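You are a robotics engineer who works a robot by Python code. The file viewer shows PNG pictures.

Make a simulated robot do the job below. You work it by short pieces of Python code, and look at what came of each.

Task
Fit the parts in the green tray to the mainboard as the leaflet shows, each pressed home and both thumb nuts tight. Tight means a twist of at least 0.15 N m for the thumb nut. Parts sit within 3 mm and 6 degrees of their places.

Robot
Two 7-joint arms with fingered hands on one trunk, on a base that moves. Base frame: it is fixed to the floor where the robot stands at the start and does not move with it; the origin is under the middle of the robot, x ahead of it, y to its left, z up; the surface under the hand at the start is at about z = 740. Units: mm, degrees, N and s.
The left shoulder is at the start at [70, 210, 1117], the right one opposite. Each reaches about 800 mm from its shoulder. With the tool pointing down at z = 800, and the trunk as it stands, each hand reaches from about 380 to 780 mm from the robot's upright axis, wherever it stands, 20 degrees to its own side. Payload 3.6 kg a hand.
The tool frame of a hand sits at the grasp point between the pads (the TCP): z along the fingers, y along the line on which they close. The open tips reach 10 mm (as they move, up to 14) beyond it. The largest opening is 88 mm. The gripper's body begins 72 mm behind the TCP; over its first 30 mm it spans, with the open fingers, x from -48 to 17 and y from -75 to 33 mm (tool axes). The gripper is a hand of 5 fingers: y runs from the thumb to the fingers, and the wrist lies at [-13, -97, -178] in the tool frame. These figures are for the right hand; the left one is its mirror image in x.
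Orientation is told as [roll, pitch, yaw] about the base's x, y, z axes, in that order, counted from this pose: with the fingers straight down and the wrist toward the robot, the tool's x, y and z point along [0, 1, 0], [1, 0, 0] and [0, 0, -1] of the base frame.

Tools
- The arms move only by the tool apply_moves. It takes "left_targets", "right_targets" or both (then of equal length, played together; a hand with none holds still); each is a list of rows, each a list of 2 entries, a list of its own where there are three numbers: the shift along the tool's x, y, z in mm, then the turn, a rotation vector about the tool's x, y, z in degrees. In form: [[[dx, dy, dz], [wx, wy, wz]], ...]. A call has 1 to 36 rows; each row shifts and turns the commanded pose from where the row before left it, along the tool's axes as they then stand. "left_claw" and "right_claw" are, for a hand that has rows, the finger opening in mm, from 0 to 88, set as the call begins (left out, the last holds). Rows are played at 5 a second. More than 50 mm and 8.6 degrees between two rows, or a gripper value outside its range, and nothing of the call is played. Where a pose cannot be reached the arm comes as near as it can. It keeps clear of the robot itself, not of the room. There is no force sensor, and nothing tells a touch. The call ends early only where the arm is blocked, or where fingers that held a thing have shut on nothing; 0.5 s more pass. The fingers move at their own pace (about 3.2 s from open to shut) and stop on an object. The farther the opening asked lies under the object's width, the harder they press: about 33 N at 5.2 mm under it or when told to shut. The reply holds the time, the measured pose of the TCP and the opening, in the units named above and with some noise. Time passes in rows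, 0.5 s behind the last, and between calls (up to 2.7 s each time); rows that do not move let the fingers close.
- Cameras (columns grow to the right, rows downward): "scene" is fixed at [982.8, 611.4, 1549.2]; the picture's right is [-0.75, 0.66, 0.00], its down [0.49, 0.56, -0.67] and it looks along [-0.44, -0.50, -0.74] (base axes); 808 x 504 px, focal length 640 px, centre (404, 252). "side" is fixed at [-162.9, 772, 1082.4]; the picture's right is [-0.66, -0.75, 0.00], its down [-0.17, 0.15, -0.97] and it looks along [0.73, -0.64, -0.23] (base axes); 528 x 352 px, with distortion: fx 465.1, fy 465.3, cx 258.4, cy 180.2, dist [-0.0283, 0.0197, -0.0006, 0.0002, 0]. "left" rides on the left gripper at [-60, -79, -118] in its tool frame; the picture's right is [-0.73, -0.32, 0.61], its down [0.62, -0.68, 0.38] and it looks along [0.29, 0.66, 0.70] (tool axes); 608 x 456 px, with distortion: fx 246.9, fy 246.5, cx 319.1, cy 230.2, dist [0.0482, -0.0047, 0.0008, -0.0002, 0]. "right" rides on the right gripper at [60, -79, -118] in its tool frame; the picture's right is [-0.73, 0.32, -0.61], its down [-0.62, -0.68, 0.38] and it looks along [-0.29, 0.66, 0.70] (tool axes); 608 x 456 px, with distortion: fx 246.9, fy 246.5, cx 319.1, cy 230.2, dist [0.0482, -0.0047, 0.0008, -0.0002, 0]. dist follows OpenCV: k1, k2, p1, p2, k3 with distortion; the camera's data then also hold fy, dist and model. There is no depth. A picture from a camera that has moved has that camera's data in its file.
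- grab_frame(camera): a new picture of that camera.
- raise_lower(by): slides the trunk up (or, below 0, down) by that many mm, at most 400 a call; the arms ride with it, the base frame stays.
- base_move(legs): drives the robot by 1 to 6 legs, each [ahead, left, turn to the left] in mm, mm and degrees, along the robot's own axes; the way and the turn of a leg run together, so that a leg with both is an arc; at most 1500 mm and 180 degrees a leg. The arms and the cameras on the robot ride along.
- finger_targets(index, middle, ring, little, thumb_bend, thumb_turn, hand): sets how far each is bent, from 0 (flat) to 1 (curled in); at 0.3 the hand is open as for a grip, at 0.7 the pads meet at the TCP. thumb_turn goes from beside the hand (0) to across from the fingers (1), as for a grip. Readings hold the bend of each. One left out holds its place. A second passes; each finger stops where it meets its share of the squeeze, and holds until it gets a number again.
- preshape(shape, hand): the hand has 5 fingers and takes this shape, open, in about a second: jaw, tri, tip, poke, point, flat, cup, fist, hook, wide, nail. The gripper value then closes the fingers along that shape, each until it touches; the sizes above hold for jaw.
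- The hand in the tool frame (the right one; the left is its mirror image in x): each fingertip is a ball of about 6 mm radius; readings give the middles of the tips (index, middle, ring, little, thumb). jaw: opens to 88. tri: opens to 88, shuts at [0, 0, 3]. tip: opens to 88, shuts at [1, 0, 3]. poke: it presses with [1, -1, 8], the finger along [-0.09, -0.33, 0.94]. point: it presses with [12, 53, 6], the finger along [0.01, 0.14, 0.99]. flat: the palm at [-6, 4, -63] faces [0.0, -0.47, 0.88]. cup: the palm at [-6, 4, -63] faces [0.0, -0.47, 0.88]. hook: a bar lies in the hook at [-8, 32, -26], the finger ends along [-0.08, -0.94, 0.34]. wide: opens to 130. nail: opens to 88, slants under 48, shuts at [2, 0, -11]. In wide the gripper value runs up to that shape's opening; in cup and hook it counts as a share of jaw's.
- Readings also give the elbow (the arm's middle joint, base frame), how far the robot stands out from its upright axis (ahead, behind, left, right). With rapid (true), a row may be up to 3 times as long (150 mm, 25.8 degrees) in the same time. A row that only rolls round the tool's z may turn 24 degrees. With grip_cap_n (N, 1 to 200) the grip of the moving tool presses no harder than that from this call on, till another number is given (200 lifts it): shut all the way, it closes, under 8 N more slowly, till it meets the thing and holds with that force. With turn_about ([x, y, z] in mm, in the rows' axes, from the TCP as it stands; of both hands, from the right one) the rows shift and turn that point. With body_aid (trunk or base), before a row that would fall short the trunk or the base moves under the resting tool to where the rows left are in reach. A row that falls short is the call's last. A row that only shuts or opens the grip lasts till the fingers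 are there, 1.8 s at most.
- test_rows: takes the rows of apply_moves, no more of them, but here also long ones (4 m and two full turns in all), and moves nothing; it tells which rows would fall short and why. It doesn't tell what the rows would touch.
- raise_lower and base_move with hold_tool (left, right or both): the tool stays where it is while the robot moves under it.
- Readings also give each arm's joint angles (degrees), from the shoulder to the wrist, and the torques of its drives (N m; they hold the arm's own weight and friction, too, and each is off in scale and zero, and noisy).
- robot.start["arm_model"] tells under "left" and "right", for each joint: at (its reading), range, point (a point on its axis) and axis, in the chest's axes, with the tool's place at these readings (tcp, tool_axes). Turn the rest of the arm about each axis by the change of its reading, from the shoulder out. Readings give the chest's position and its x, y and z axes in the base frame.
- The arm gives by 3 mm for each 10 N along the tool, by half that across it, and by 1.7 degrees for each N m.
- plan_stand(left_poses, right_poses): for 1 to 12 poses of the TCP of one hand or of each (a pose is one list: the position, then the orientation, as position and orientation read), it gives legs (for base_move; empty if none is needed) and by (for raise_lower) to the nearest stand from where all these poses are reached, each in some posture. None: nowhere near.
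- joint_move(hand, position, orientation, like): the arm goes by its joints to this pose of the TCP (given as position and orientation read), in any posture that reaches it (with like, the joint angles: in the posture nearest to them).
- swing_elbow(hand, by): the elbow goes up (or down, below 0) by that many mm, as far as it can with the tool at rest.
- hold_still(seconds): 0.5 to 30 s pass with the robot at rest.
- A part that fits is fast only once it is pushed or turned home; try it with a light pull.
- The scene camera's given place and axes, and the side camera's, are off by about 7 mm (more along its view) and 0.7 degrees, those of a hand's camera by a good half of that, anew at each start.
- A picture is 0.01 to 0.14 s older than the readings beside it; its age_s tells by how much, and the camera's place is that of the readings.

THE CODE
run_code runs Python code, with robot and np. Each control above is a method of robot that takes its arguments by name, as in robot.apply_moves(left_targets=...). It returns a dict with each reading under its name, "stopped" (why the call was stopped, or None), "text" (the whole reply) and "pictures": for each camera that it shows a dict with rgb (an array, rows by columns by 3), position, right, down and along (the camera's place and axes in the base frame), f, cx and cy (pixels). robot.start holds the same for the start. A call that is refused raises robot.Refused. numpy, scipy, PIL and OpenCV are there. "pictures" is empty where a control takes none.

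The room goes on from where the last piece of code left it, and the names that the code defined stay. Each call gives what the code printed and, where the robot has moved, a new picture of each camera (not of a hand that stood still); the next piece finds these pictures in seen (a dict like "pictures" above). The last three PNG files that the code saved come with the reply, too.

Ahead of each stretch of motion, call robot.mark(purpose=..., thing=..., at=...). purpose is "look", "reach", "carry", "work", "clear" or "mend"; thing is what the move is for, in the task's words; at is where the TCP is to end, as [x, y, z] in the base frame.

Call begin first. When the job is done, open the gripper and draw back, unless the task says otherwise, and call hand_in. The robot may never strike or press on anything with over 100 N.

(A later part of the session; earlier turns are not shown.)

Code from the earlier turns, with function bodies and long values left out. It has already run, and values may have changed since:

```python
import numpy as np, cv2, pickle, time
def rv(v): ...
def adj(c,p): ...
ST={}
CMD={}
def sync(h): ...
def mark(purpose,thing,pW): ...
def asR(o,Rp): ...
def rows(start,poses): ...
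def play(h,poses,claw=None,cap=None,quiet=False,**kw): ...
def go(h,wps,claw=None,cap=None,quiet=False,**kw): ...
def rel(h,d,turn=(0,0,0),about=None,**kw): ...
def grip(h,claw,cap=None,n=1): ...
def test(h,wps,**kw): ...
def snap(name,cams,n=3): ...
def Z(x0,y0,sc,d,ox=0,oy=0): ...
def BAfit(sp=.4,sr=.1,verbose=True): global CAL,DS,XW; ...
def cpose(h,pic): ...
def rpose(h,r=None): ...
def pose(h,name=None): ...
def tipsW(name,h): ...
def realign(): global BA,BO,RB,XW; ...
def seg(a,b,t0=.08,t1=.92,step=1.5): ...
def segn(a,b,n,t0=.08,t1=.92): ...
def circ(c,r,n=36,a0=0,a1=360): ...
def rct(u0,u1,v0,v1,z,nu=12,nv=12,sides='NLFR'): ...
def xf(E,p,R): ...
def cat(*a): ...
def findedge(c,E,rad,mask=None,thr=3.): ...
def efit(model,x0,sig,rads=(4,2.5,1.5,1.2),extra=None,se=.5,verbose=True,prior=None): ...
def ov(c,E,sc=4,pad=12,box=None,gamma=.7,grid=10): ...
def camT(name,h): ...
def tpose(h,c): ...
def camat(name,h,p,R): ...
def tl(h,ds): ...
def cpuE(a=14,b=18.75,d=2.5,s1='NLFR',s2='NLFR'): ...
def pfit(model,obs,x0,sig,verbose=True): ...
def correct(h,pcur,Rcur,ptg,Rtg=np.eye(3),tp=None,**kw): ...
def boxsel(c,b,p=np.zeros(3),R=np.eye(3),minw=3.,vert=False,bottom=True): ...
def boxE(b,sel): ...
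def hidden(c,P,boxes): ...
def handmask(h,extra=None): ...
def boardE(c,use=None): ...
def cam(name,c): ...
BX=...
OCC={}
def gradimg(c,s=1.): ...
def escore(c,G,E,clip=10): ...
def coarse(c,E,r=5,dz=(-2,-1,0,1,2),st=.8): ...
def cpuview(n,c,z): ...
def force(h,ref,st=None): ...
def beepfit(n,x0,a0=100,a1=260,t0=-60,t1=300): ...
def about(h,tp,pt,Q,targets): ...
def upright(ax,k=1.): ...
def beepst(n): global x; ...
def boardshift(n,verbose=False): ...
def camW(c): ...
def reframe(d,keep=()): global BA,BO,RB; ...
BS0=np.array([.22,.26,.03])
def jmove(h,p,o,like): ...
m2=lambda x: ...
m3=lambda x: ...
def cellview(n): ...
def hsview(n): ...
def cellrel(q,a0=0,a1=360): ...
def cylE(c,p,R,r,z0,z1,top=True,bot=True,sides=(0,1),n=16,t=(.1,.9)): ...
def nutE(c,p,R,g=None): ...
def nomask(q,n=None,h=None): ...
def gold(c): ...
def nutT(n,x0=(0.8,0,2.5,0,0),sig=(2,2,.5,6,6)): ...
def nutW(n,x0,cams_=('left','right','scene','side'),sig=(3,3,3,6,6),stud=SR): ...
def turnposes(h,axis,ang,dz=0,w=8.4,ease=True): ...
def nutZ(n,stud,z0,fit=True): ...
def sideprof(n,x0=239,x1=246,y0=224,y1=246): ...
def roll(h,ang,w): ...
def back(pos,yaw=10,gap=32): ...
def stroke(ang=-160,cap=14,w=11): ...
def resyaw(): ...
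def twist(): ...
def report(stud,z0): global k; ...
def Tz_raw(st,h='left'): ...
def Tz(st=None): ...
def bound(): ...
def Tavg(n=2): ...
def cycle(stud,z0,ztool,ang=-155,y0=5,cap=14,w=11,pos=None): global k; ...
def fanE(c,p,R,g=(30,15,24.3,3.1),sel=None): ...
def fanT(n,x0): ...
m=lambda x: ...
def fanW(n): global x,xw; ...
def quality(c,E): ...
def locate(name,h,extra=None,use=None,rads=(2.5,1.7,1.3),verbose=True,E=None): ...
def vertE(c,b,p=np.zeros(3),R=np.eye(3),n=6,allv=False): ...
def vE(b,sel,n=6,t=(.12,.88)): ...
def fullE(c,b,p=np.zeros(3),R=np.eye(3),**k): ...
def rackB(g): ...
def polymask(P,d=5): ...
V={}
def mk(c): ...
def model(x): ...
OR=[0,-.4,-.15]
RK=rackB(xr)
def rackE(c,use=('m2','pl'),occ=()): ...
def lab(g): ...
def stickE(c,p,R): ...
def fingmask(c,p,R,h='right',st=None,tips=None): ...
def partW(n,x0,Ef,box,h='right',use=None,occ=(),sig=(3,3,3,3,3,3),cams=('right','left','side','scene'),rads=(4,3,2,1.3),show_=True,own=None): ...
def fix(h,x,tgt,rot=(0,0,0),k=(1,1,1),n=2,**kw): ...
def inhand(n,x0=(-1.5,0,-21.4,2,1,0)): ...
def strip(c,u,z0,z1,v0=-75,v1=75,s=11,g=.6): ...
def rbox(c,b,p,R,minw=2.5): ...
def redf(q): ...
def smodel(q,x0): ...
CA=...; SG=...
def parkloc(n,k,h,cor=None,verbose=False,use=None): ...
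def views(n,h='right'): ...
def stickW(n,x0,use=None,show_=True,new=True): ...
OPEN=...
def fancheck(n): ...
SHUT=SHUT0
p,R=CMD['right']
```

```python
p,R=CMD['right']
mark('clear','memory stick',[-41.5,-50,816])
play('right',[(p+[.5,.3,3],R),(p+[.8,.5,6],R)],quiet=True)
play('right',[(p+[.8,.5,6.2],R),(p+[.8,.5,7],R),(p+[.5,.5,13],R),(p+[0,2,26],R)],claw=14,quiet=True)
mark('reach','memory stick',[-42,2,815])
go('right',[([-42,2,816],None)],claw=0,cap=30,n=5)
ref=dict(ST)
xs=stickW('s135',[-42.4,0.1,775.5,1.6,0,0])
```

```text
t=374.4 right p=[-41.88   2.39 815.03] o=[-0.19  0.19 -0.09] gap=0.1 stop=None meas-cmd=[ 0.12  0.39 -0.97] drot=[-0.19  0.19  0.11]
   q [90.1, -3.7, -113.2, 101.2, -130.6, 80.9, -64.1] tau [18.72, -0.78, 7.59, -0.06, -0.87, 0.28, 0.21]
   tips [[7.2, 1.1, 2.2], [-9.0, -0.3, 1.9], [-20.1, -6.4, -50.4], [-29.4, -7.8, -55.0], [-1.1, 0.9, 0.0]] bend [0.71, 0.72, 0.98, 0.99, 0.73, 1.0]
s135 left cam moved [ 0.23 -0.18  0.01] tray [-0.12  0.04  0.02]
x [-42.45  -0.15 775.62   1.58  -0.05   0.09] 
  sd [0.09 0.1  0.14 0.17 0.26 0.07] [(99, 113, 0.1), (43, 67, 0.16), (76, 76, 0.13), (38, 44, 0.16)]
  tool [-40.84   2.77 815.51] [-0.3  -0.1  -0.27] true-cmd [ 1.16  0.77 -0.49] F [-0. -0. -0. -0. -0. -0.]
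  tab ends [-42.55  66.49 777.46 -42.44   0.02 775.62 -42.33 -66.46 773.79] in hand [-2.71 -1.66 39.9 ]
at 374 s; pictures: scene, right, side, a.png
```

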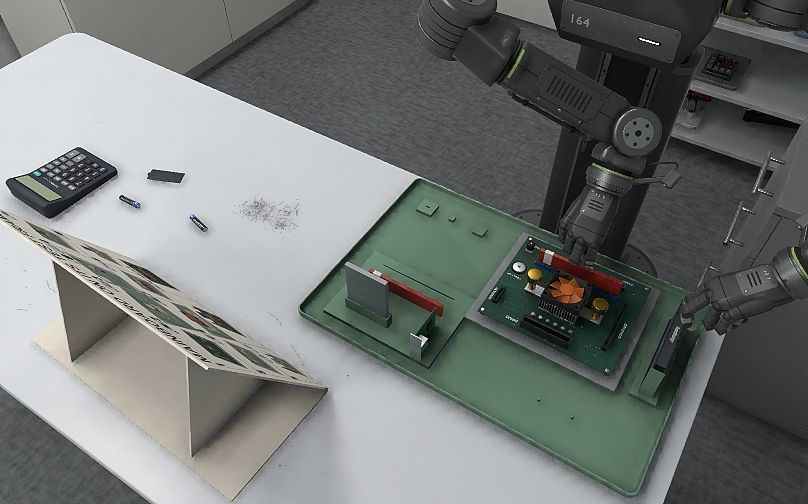

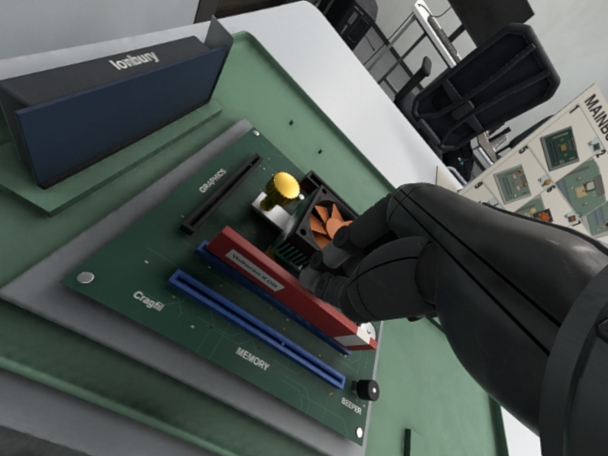

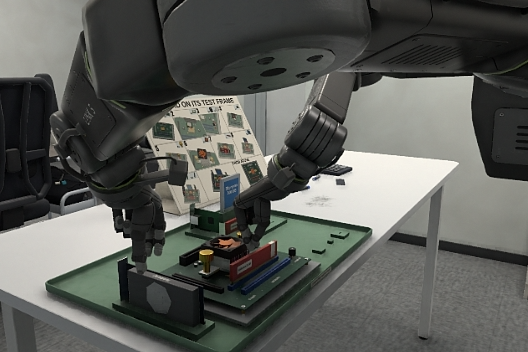

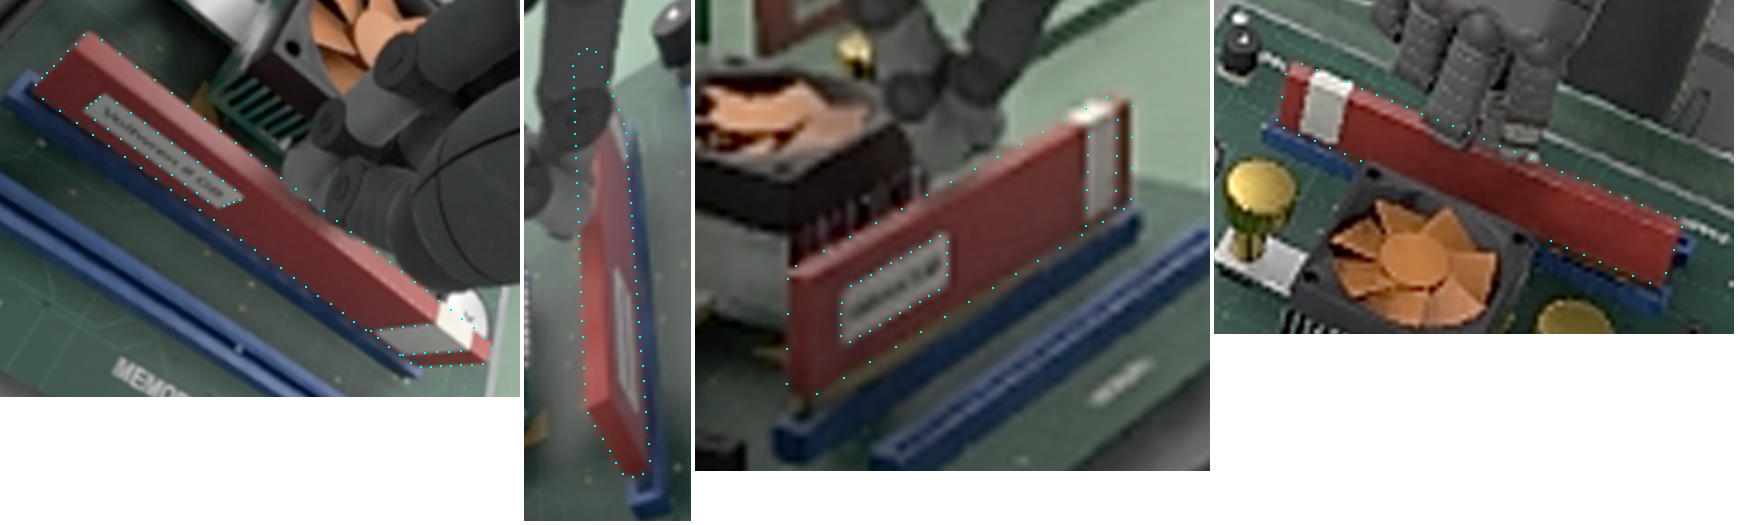

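```python
p,R=CMD['right']
mark('work','memory stick',[-43.6,5,802])
play('right',[(np.array([-43.6,5,z]),R) for z in (813,809.5,806,802.5)]); print(ST['right_fingertips'])
xs=stickW('s136',[-42.4,0.1,775,1,0,0])
```

```text
t=375.9 right p=[-43.72   7.06 808.64] o=[ 0.19 -0.1  -0.02] gap=0.1 stop=None meas-cmd=[-0.12  2.06  6.14] drot=[ 0.19 -0.1   0.18]
   q [88.5, -4.3, -112.9, 100.2, -131.9, 81.2, -64.2] tau [8.21, -0.92, 0.17, -0.08, 1.94, -0.52, -0.01]
[[7.5, -2.1, 1.9], [-9.3, 1.8, 1.6], [-20.3, -5.3, -52.3], [-30.8, -6.2, -55.9], [-0.4, -3.8, 0.8]]
s136 left cam moved [-0.75 -0.55  0.16] tray [0.02 0.1  0.  ]
x [-43.05  -0.13 774.43  -0.19  -8.32   0.02] 
  sd [0.09 0.1  0.14 0.17 0.26 0.07] [(95, 113, 0.12), (34, 67, 0.22), (72, 77, 0.11), (37, 44, 0.16)]
  tool [-43.76   7.4  809.67] [ 0.21 -0.24 -0.22] true-cmd [-0.16  2.4   7.17] F [ 1.61  0.72 25.71  0.04 -0.09  0.06]
  tab ends [-42.19  66.35 774.27 -42.18  -0.15 774.49 -42.18 -66.65 774.71] in hand [-7.66  0.59 35.21]
at 376 s; pictures: scene, right, side, a.png
```

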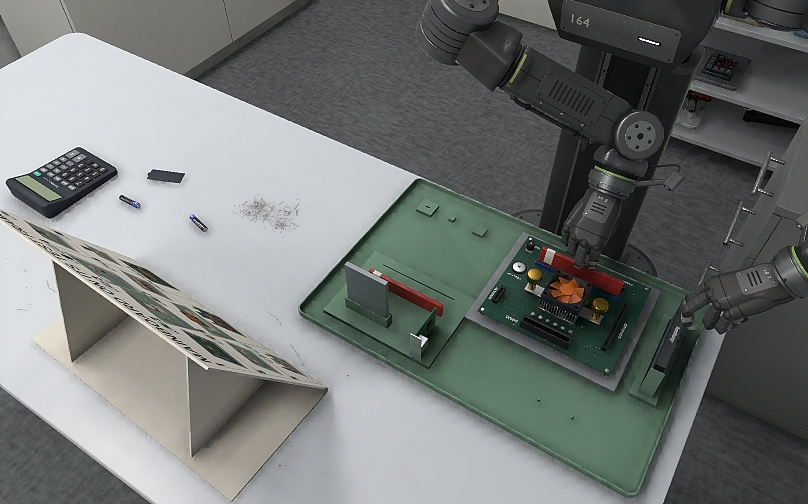

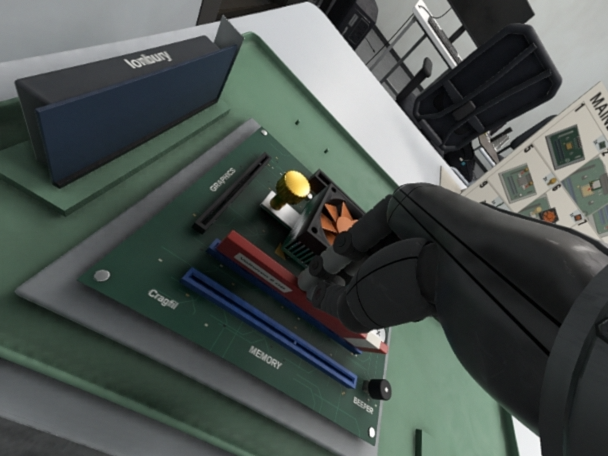

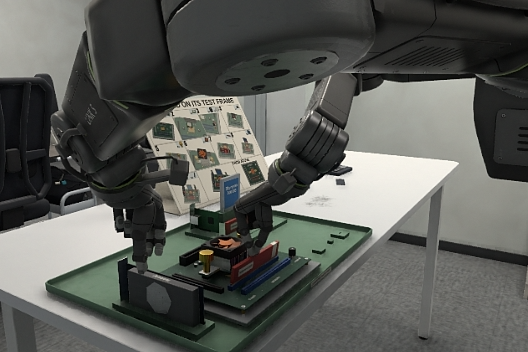

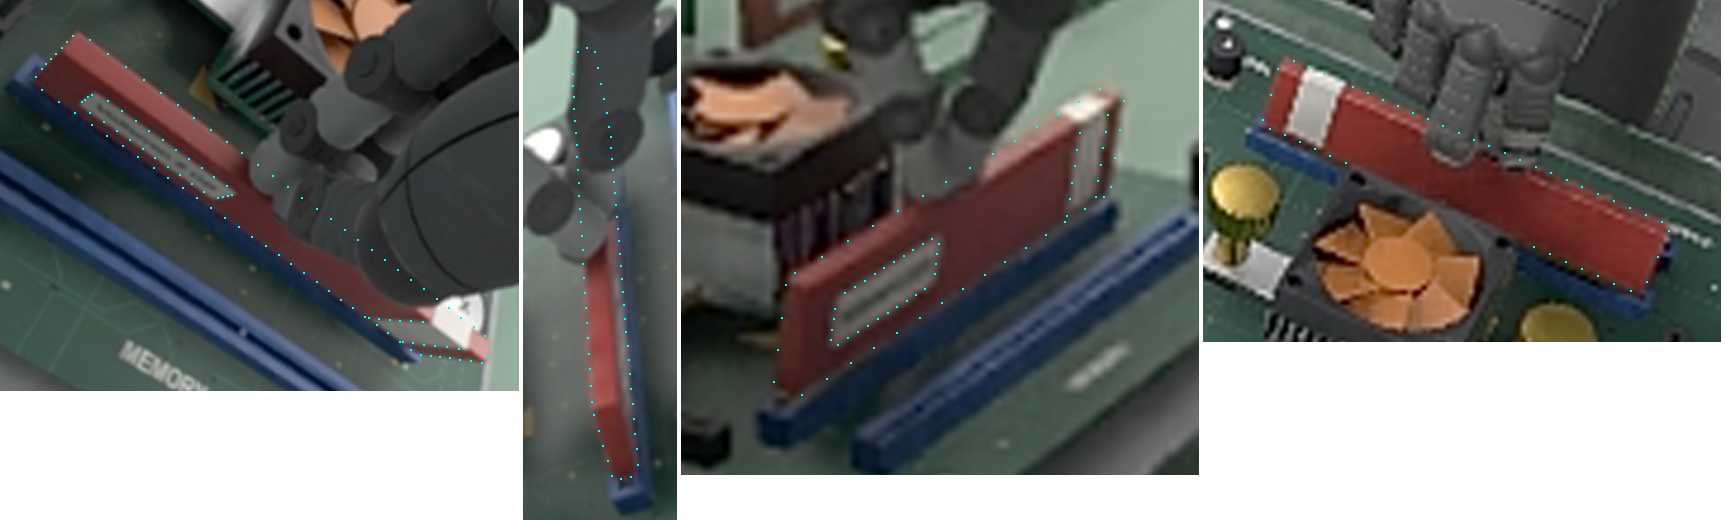

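```python
p,R=CMD['right']
play('right',[(p+[1.8,-1,.5],R),(p+[3.4,-2,0],R)]); print(ST['right_fingertips'])
xs=stickW('s137',[-42.5,0,774,0,-2,0])
```

```text
t=376.9 right p=[-39.42   5.52 808.94] o=[-0.03 -0.    0.02] gap=0.1 stop=None meas-cmd=[0.78 2.52 6.44] drot=[-0.03 -0.    0.22]
   q [87.8, -3.6, -112.2, 99.8, -132.3, 81.3, -65.5] tau [9.69, -0.18, -0.26, -1.09, 1.73, 0.42, 0.1]
[[7.9, -0.8, 2.8], [-9.3, 1.8, 1.6], [-21.1, -4.5, -50.1], [-31.6, -5.7, -54.6], [0.2, -3.4, -0.3]]
s137 left cam moved [-0.75  0.03  0.19] tray [-0.17  0.04  0.03]
x [-42.5    0.05 773.73  -0.81  -1.44   0.05] 
  sd [0.09 0.09 0.13 0.16 0.27 0.07] [(98, 113, 0.07), (37, 68, 0.35), (73, 78, 0.18), (37, 44, 0.1)]
  tool [-40.14   6.63 808.74] [-0.01 -0.13 -0.15] true-cmd [0.06 3.63 6.24] F [ 0.55  3.65 22.96  0.01 -0.01  0.22]
  tab ends [-42.39  66.46 772.79 -42.35  -0.04 773.73 -42.3  -66.53 774.68] in hand [-6.57 -2.43 35.01]
at 377 s; pictures: scene, right, side, a.png
```

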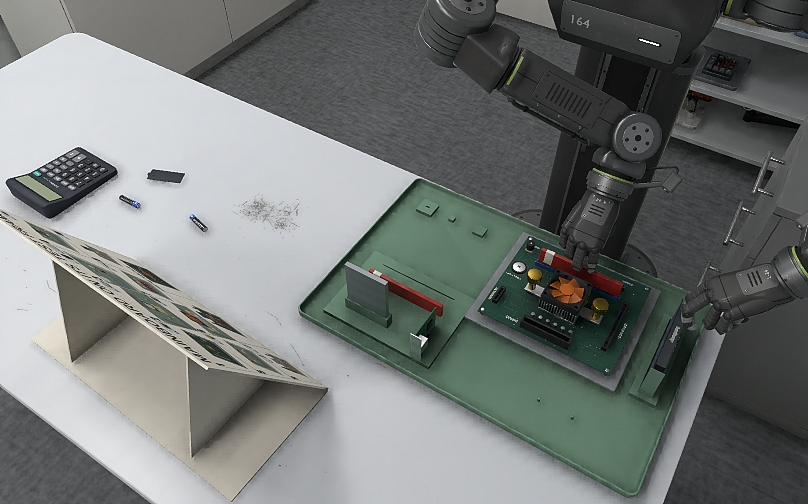

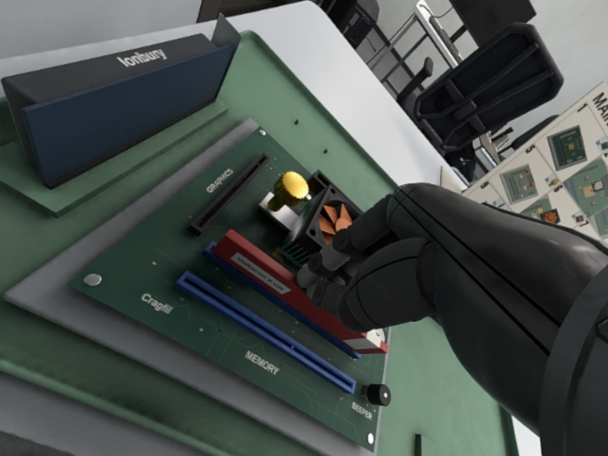

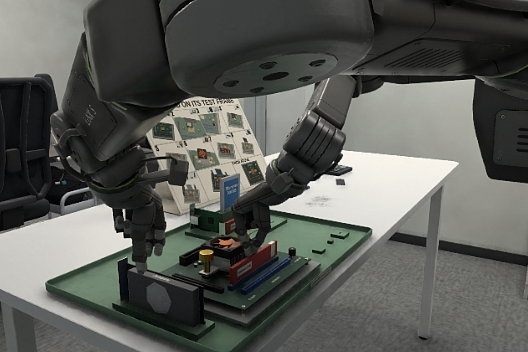

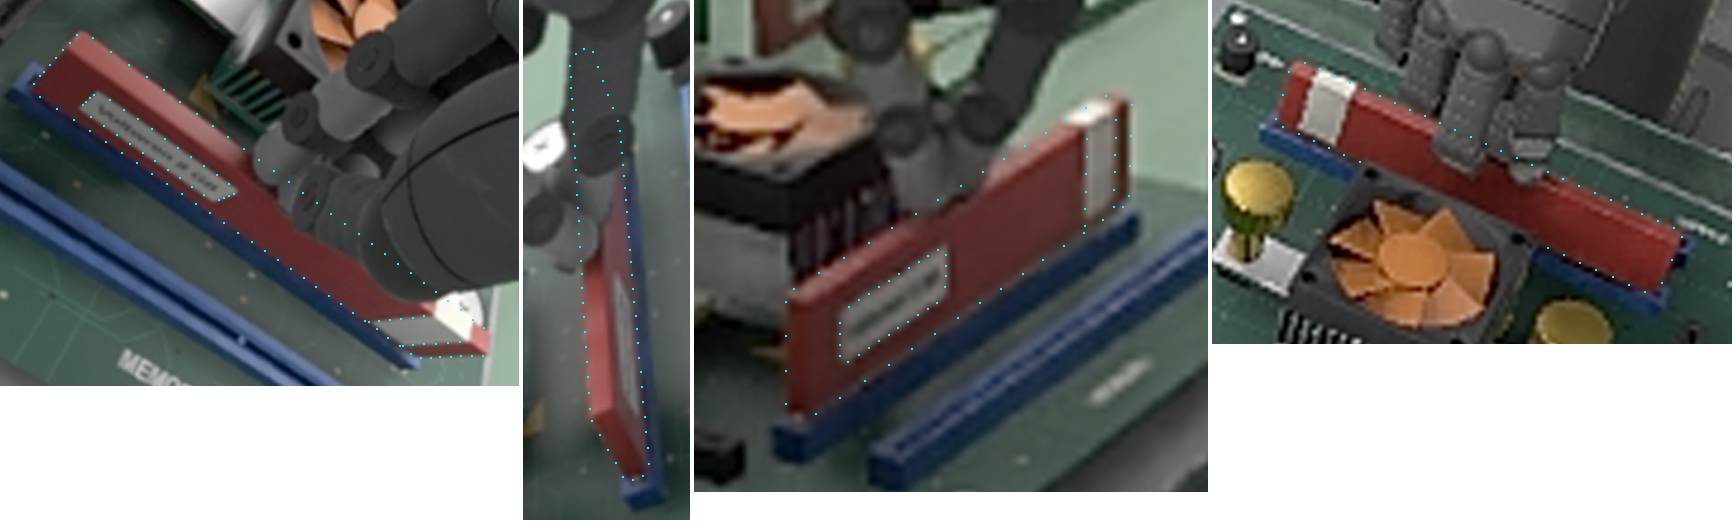

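```python
p,R=CMD['right']
play('right',[(p+[.4,.6,-2],R),(p+[.6,1,-4],R),(p+[.7,1,-6],R)]); print(ST['right_fingertips'])
xs=stickW('s138',[-42.5,0,772.8,0,0,0])
```

```text
t=378.2 right p=[-40.07   4.02 806.19] o=[-0.04 -0.11 -0.15] gap=0.1 stop=None meas-cmd=[-0.57  0.02  9.69] drot=[-0.04 -0.1   0.05]
   q [87.7, -3.8, -112.4, 99.2, -132.5, 81.3, -65.6] tau [2.79, -1.84, -2.69, 1.01, 2.96, -0.95, 0.05]
[[10.0, 2.7, 4.5], [-6.9, 1.5, 2.4], [-21.0, -4.8, -50.8], [-30.3, -6.4, -55.2], [0.7, 1.4, -0.4]]
s138 left cam moved [-0.97 -0.63  0.63] tray [-0.18  0.1   0.03]
x [-41.94   0.04 772.44  -0.14   6.05   0.08] 
  sd [0.09 0.09 0.13 0.15 0.29 0.07] [(95, 113, 0.08), (41, 68, 0.14), (73, 78, 0.15), (36, 43, 0.17)]
  tool [-38.83   4.99 807.46] [-0.08 -0.26 -0.33] true-cmd [ 0.67  0.99 10.96] F [ 3.4  -0.16 35.75 -0.    0.01  0.16]
  tab ends [-42.68  66.52 772.32 -42.58   0.02 772.47 -42.47 -66.48 772.63] in hand [-4.92 -3.25 35.01]
at 378 s; pictures: scene, side, a.png
```

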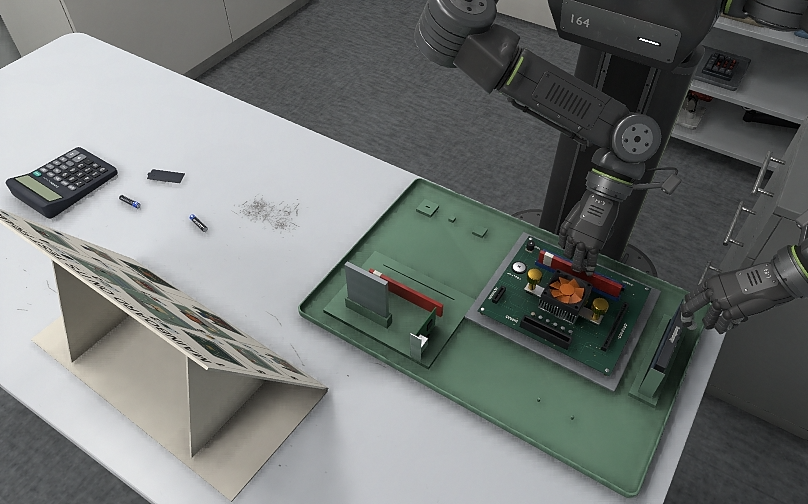

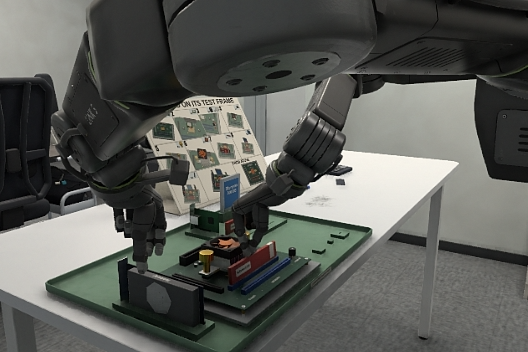

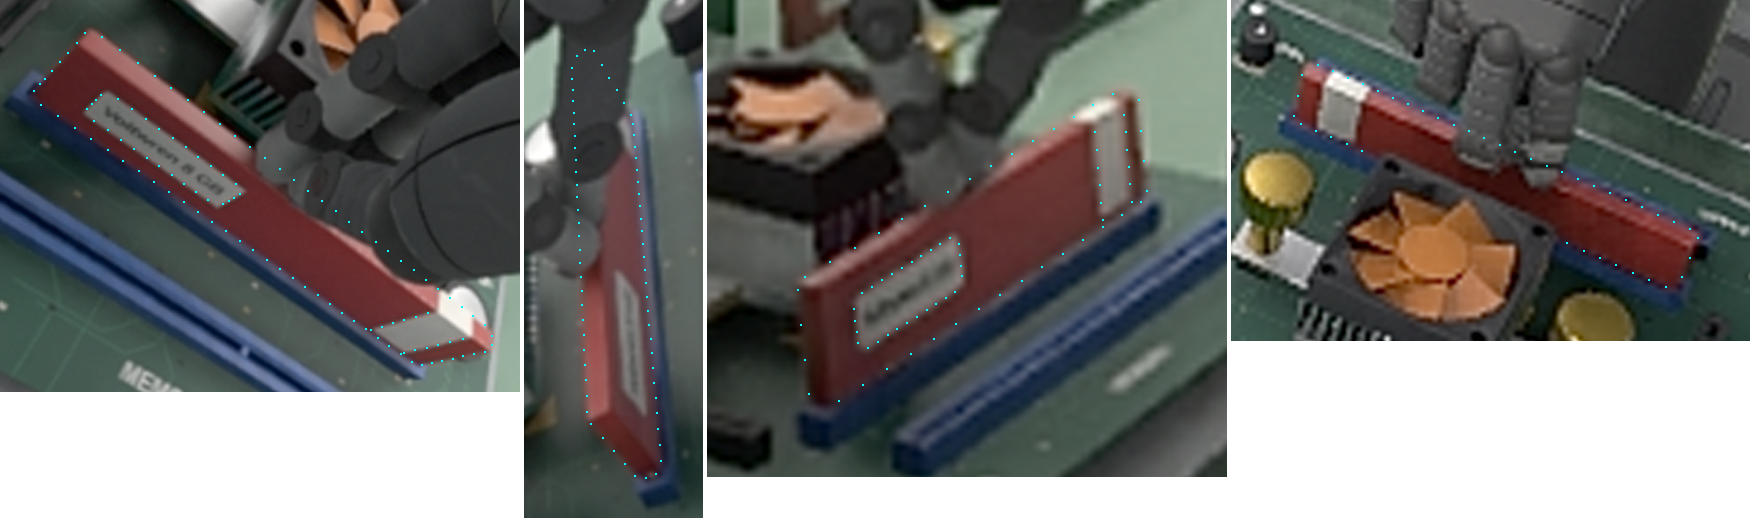

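```python
p,R=CMD['right']
play('right',[(p+[-1.2,0,0],R),(p+[-2.3,0,-.8],R)]); print(ST['right_fingertips'])
xs=stickW('s139',[-42.5,0,772.3,0,1,0])
```

```text
t=379.2 right p=[-39.17   5.07 804.33] o=[ 0.33 -0.2  -0.17] gap=0.1 stop=None meas-cmd=[2.63 1.07 8.63] drot=[ 0.33 -0.2   0.03]
   q [87.4, -3.7, -112.6, 99.5, -133.0, 81.2, -65.0] tau [2.27, -1.89, -3.11, 2.68, 3.96, -0.73, -0.07]
[[7.1, -1.4, 1.9], [-8.1, -2.8, -0.5], [-20.9, -4.6, -53.2], [-30.7, -5.2, -57.7], [1.1, 3.2, -1.2]]
s139 left cam moved [-0.44 -0.38  0.53] tray [-0.2   0.01  0.04]
x [-42.44  -0.04 772.08   0.01  -2.29   0.1 ] 
  sd [0.09 0.09 0.13 0.16 0.26 0.07] [(100, 114, 0.09), (42, 68, 0.27), (73, 78, 0.14), (36, 43, 0.17)]
  tool [-38.89   6.12 805.3 ] [ 0.29 -0.38 -0.39] true-cmd [2.91 2.12 9.6 ] F [ 8.72  3.48 33.86 -0.03 -0.04  0.18]
  tab ends [-42.31  66.46 772.09 -42.2   -0.03 772.08 -42.08 -66.53 772.07] in hand [-6.35 -3.72 33.17]
at 379 s; pictures: scene, side, a.png
```

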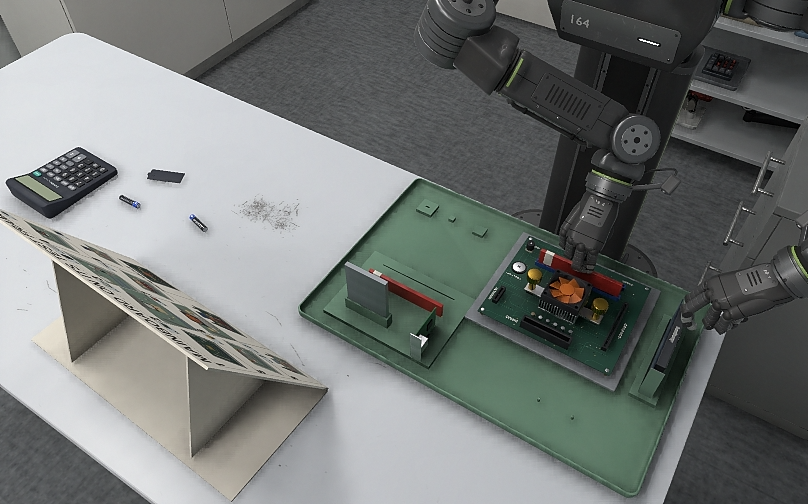

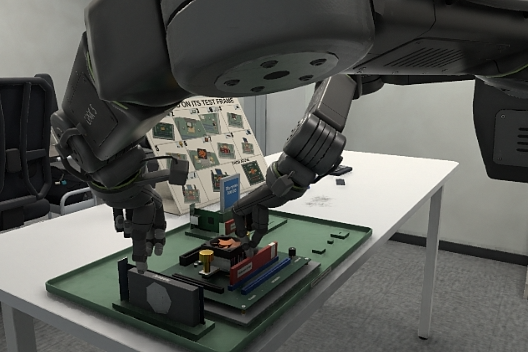

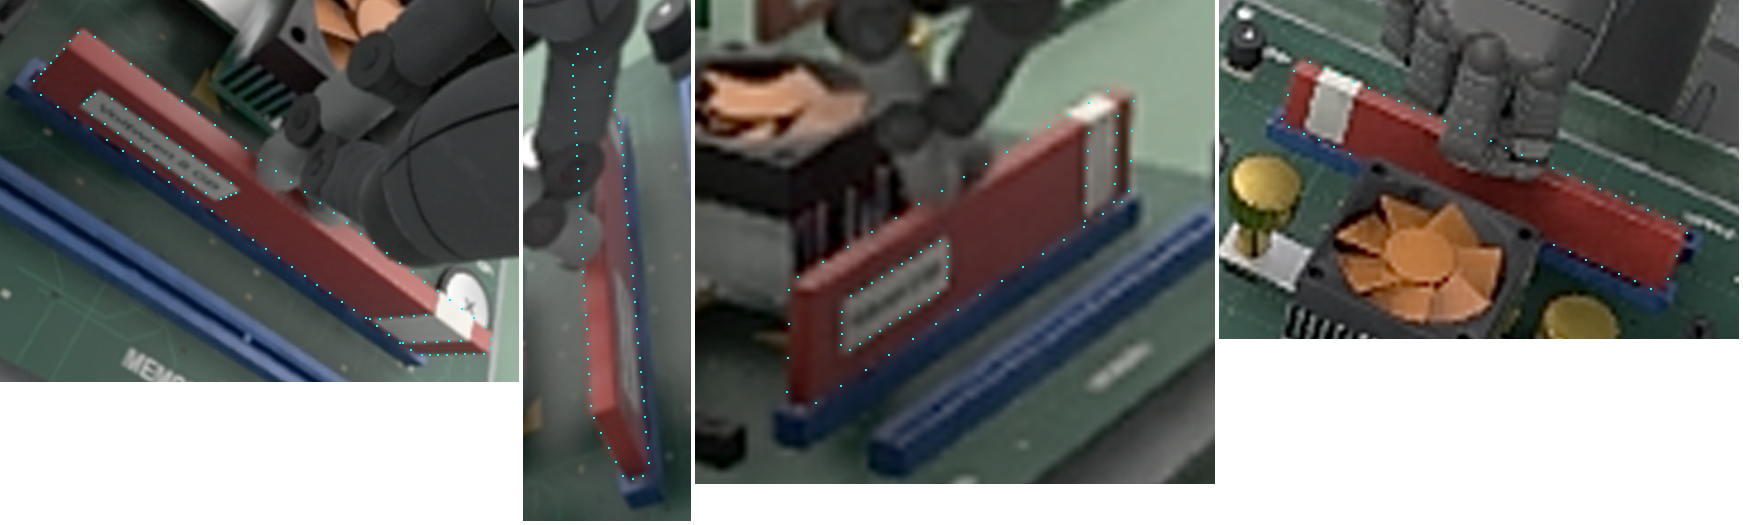

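```python
p,R=CMD['right']
mark('clear','memory stick',[-39.5,0,830])
play('right',[(np.array([-40,5,801]),R),(np.array([-39.3,5,807]),R),(np.array([-39.3,5,817]),R),(np.array([-39.3,0,830]),R)],quiet=True)
mark('reach','memory stick',[123.7,-216,797])
go('right',[([10,-100,834],OR),([123.7,-216,818],None),([123.7,-216,797],None)],claw=20,cap=14)
snap('s140',['right','left','scene','side']); print(boardshift('s140')-BS0)
RK['m2']=[119.75,125.15,-280.96,-148.26,752.45,778.95]
c=locate('s140','right',E=rackE(cam('s140','right')))
def stickS(n,x0,cams=('left','side','scene'),occ=()):
    x0=np.array(x0,float); cor=np.array([[a,b,c] for a in(-3,3) for b in(-66.5,66.5) for c in(0,27.2)])+x0[:3]
    if 'left' in cams: parkloc(n,'left','right',cor)
    M=[(adj(redf(q),np.r_[CA[3*i:3*i+3],0,0,0]),smodel(q,x0)(SG)) for i,q in enumerate(views(n)) if ('right','left','side','scene')[i] in cams]
    return efit(lambda x:[(q,xf(E,x[:3],rv(x[3:]))) for q,E in M],x0,[5]*6,rads=(3,2,1.3))
stickS('s140',[-42.4,0,772.2,0,0,0]); fancheck('s140')
```

```text
t=383.1 right p=[ 125.02 -214.67  795.02] o=[-0.12  0.08  0.09] gap=20.8 stop=None meas-cmd=[ 1.32  1.33 -1.98] drot=[-0.12  0.48  0.24]
   q [94.0, 26.5, -122.6, 91.5, -131.4, 49.7, -90.4] tau [21.82, -1.41, 6.85, -1.51, -0.77, -0.03, 0.17]
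   tips [[7.3, 15.4, 2.9], [-6.8, 15.5, 3.2], [-21.9, -4.5, -46.4], [-30.6, -7.1, -52.6], [0.0, -16.6, 1.6]] bend [0.61, 0.61, 0.95, 0.96, 0.6, 1.0]
[-0.15 -0.02  0.04]
s140 right true tool [ 124.34 -214.78  794.47] [-0.08  0.29  0.08] true-cmd [ 0.64  1.22 -2.53] true-cam [-0.68 -0.12 -0.55] true-read [-1.24  0.8  -0.13]
   alt [(84, 0.0), (78, 2.1), (77, 2.0), (74, 1.9), (62, 3.3)]
x [-42.37   0.03 772.29  -0.04  -3.33   0.23] 
  sd [0.14 0.25 0.14 0.19 0.37 0.09] [(67, 68, 0.17), (78, 78, 0.09), (43, 43, 0.19)]
x [ 14.99  -0.15 806.53   0.09  -0.12   0.08] 
  sd [0.12 0.19 0.13 0.22 0.27 0.28] [(0, 176, None), (94, 99, 0.24), (68, 68, 0.35), (74, 75, 0.33)]
at 383 s; pictures: scene, right, side
```

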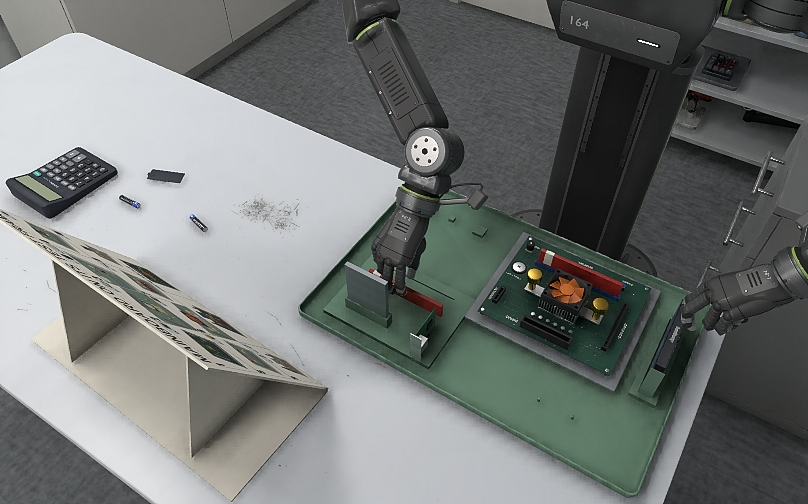

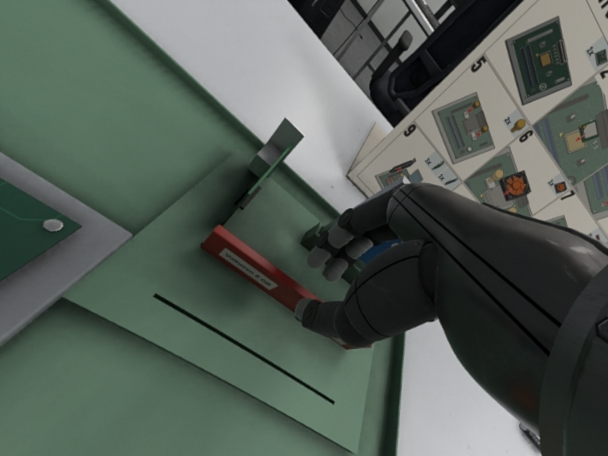

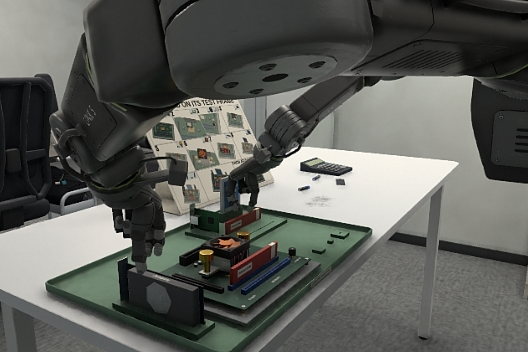

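```python
def stickT(n,x0,mask=None):
    q=redf(camT(n,'right')); q['mask']=SHUT if mask is None else mask; x0=np.array(x0,float)
    f=rbox(q,[-3,3,-66.5,66.5,0,26.5],x0[:3],np.eye(3)); L=lab(SG[4:10]); L[:,0,0]=-SG[0]-.1; E=cat(f([-SG[0],SG[0],-SG[1],SG[1],0,SG[2]],SG[3]),L)
    return efit(lambda x:[(q,xf(E,x[:3],rv(x[3:])))],x0,[3,3,3,.15,.5,.15],rads=(3,2,1.3))
stickT('s140',[-1.7,.2,-42.3,.1,-.2,-.1],OPEN); stickT('s111',[1.2,.5,-43.4,.05,-.4,-.2],V['s111','right']['mask']); stickT('s112',[-1.2,0,-22,0,-.1,-.15])
```

```text
x [ -1.53   0.07 -42.94   0.08  -0.39  -0.08] 
  sd [0.27 0.12 0.59 0.14 0.33 0.12] [(67, 113, 0.13)]
x [  1.44   0.74 -43.56   0.05  -0.5   -0.18] 
  sd [0.29 0.1  0.58 0.14 0.32 0.12] [(70, 113, 0.09)]
x [ -0.96  -0.29 -22.07   0.04   0.37  -0.1 ] 
  sd [0.14 0.09 0.25 0.13 0.3  0.09] [(84, 115, 0.1)]
at 383 s; pictures: none, as the robot has not moved
```

```python
p,R=CMD['right']; p=p+[-.4,0,-18.7]
mark('reach','memory stick',p)
go('right',[(p,None)],v=10,quiet=True); ref=dict(ST)
grip('right',0,14,n=2); print(force('right',ref))
mark('carry','memory stick',[-65.3,-1.3,809])
play('right',[(p+[0,0,z],R) for z in (3,8,16)],quiet=True); print(force('right',ref),ST['right_fingertips'])
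snap('s141',['right']); xt=stickT('s141',[-1.2,0,-24.2,0,0,0])
assert abs(xt[2]+24.2)<2.5 and ST['right_fingertips'][4][1]<-5
OCC['m1']=[-47,-39.4,-66.5,66.5,772,799.5]; BX.pop('ra')
go('right',[([108,-203,838],None),([-66,-135,838],None),([-65.8,-1.3,826],None),([-65.3,-1.3,809],None)],rnd=30)
ref=dict(ST)
xs=stickW('s142',[-66.4,0,783.5,0,0,0])
```

```text
t=386.1 right p=[ 125.68 -215.09  776.24] o=[-0.05 -0.06  0.13] gap=2.1 stop=None meas-cmd=[ 2.38  0.91 -2.06] drot=[-0.05  0.34  0.28]
   q [92.5, 25.3, -124.2, 89.9, -133.4, 48.1, -88.1] tau [21.91, -1.0, 7.02, -1.55, -0.63, 0.01, 0.23]
   tips [[7.2, 5.6, 3.3], [-6.8, 5.8, 3.2], [-19.8, -5.4, -52.7], [-29.2, -7.0, -57.9], [0.5, -7.8, 2.4]] bend [0.7, 0.7, 1.0, 1.0, 0.68, 1.0]
[ 1.79  0.43 -1.79 -0.04  0.    0.09]
[ 3.03  0.78 -3.91 -0.01 -0.    0.11] [[6.9, 5.3, 2.5], [-7.1, 4.7, 2.8], [-20.2, -3.9, -54.2], [-30.9, -5.0, -58.7], [0.5, -7.8, 2.4]]
x [ -3.22  -0.26 -20.89   0.08   0.43  -0.24] 
  sd [0.17 0.11 0.39 0.14 0.33 0.12] [(82, 115, 0.27)]
Traceback (most recent call last):
  File "code150", line 8, in <module>
    assert abs(xt[2]+24.2)<2.5 and ST['right_fingertips'][4][1]<-5
           ^^^^^^^^^^^^^^^^^^^^^^^^^^^^^^^^^^^^^^^^^^^^^^^^^^^^^^^
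AssertionError
at 387 s; pictures: scene, right, side
```

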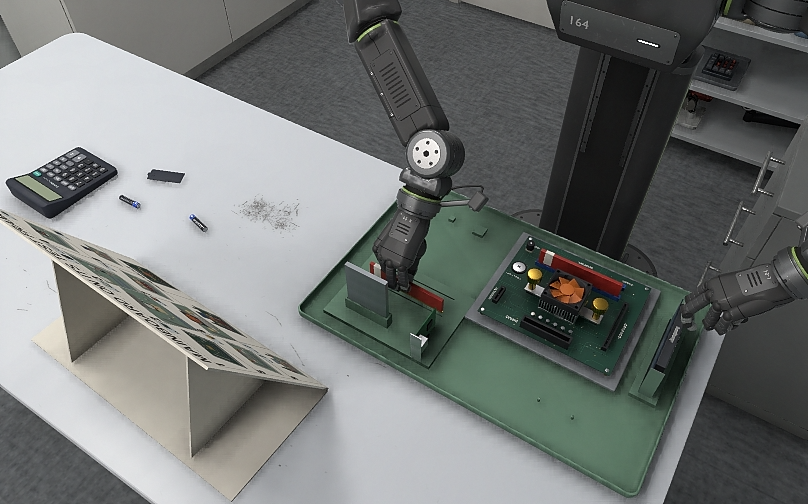

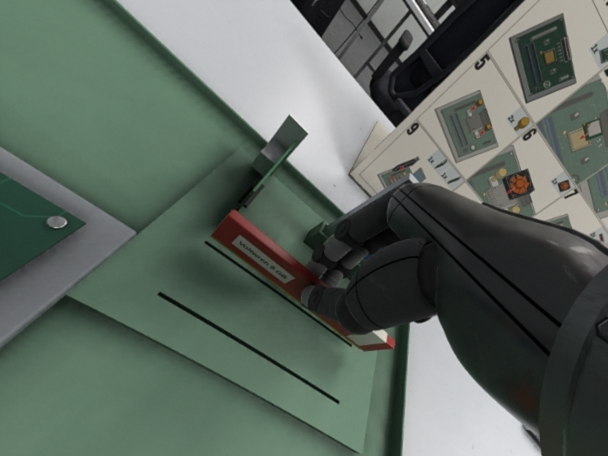

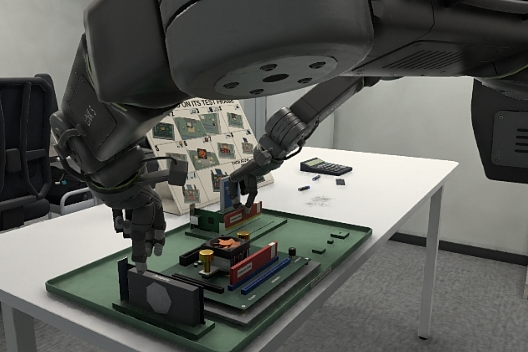

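```python
OCC['m1']=[-47,-39.4,-66.5,66.5,772,799.5]; BX.pop('ra')
mark('carry','memory stick',[-65.0,-1.3,809])
go('right',[([108,-203,838],None),([-66,-135,838],None),([-65.8,-1.3,826],None),([-65.0,-1.3,809],None)],rnd=30)
ref=dict(ST)
xs=stickW('s142',[-67.4,0,783.5,0,2,0])
```

```text
t=390.0 right p=[-65.4    0.43 808.88] o=[-0.19  0.01  0.15] gap=2.0 stop=None meas-cmd=[-0.4   1.73 -0.12] drot=[-0.19  0.41  0.3 ]
   q [92.6, -5.8, -116.4, 105.3, -129.6, 80.9, -57.7] tau [17.68, -0.53, 6.69, -0.17, -0.86, 0.22, 0.28]
s142 left cam moved [ 0.46 -0.27  0.07] tray [-0.09  0.02  0.01]
x [-67.94   0.02 784.84  -0.48   1.2   -2.48] 
  sd [0.09 0.1  0.13 0.15 0.27 0.07] [(93, 115, 0.1), (47, 73, 0.22), (64, 77, 0.15), (47, 55, 0.29)]
  tool [-65.79   0.7  808.77] [-0.23 -0.19 -0.08] true-cmd [-0.79  2.   -0.23] F [-0. -0. -0. -0. -0. -0.]
  tab ends [-65.2   66.4  784.26 -68.07  -0.03 784.84 -70.94 -66.47 785.43] in hand [-0.59 -2.24 23.92]
at 390 s; pictures: scene, right, side, a.png
```

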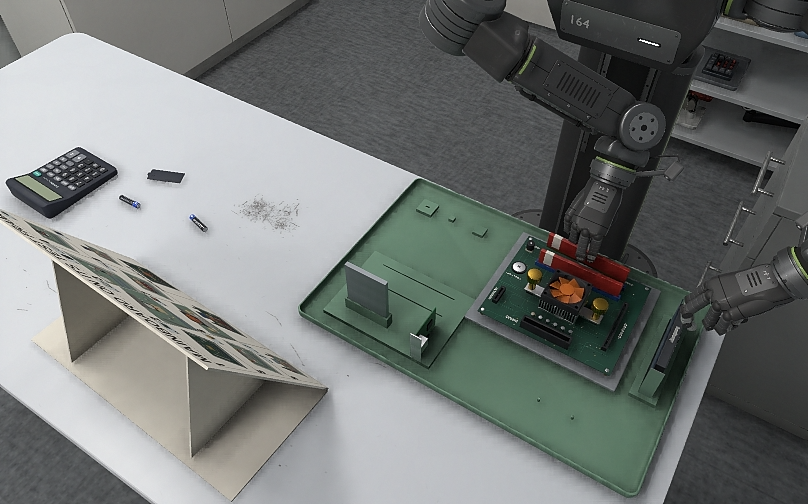

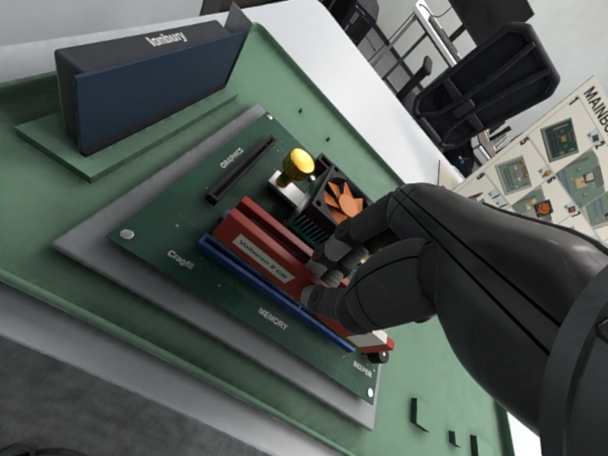

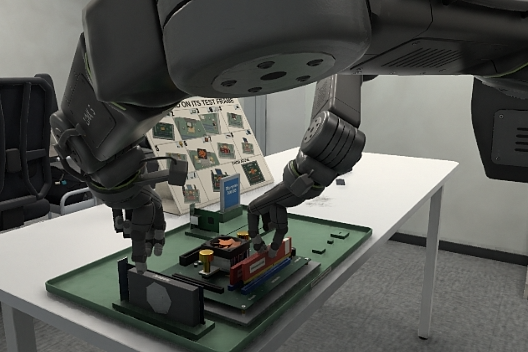

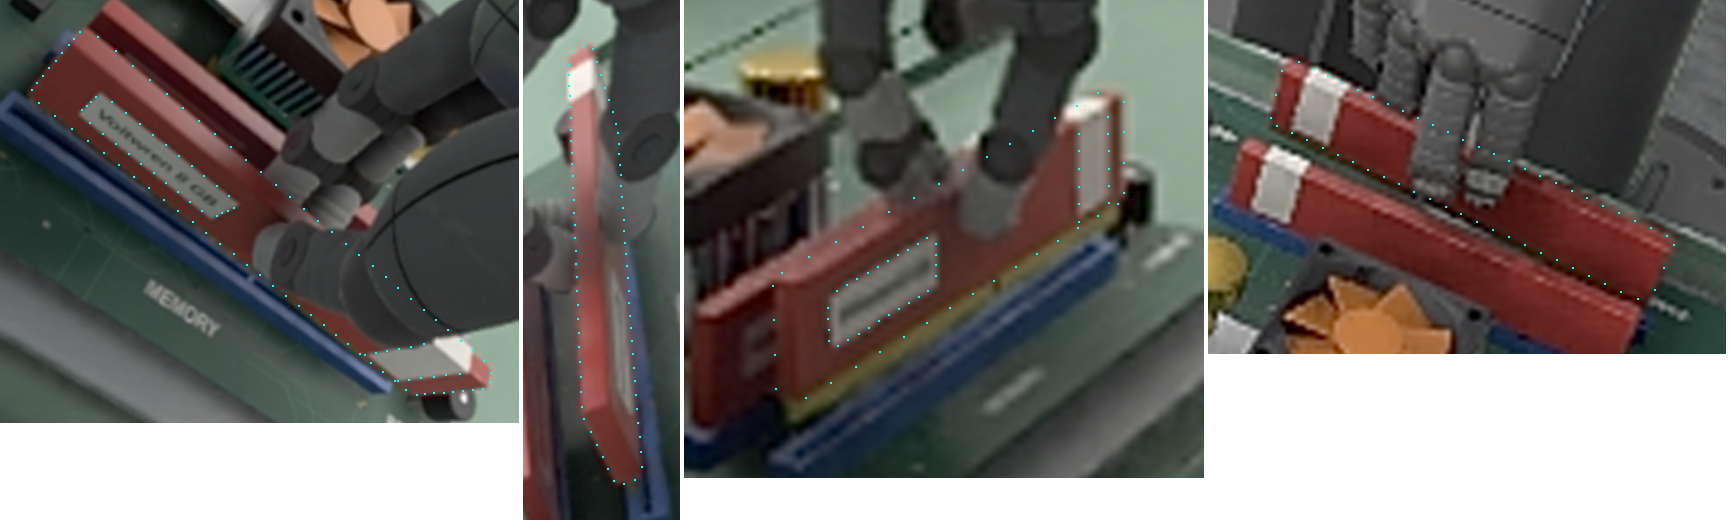

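```python
fix('right',xs,[-66.35,.05,779.4],n=3,k=(1,.3,1))
ref=dict(ST)
xs=stickW('s143',[-66.35,0,779.2,0,.8,0])
```

```text
t=391.1 right p=[-63.04   0.87 802.29] o=[ 0.48 -0.28  2.48] gap=1.6 stop=None meas-cmd=[ 0.46  2.21 -1.27] drot=[-0.02  0.49  0.16]
   q [89.7, -3.8, -115.3, 105.5, -133.4, 80.8, -60.8] tau [17.39, -0.5, 6.31, -0.22, -0.45, 0.55, 0.17]
s143 left cam moved [0.08 0.16 0.1 ] tray [-0.05  0.    0.01]
x [-65.71   1.46 778.75   0.96   2.52  -0.36] 
  sd [0.09 0.09 0.12 0.13 0.26 0.07] [(93, 115, 0.08), (46, 73, 0.21), (63, 77, 0.15), (23, 30, 0.17)]
  tool [-63.38   1.38 802.69] [ 0.29 -0.44  2.25] true-cmd [ 0.12  2.72 -0.87] F [-0. -0. -0. -0. -0. -0.]
  tab ends [-65.54  68.05 779.87 -65.97   1.56 778.76 -66.41 -64.93 777.65] in hand [ 0.05 -2.51 23.92]
at 391 s; pictures: scene, right, side, a.png
```

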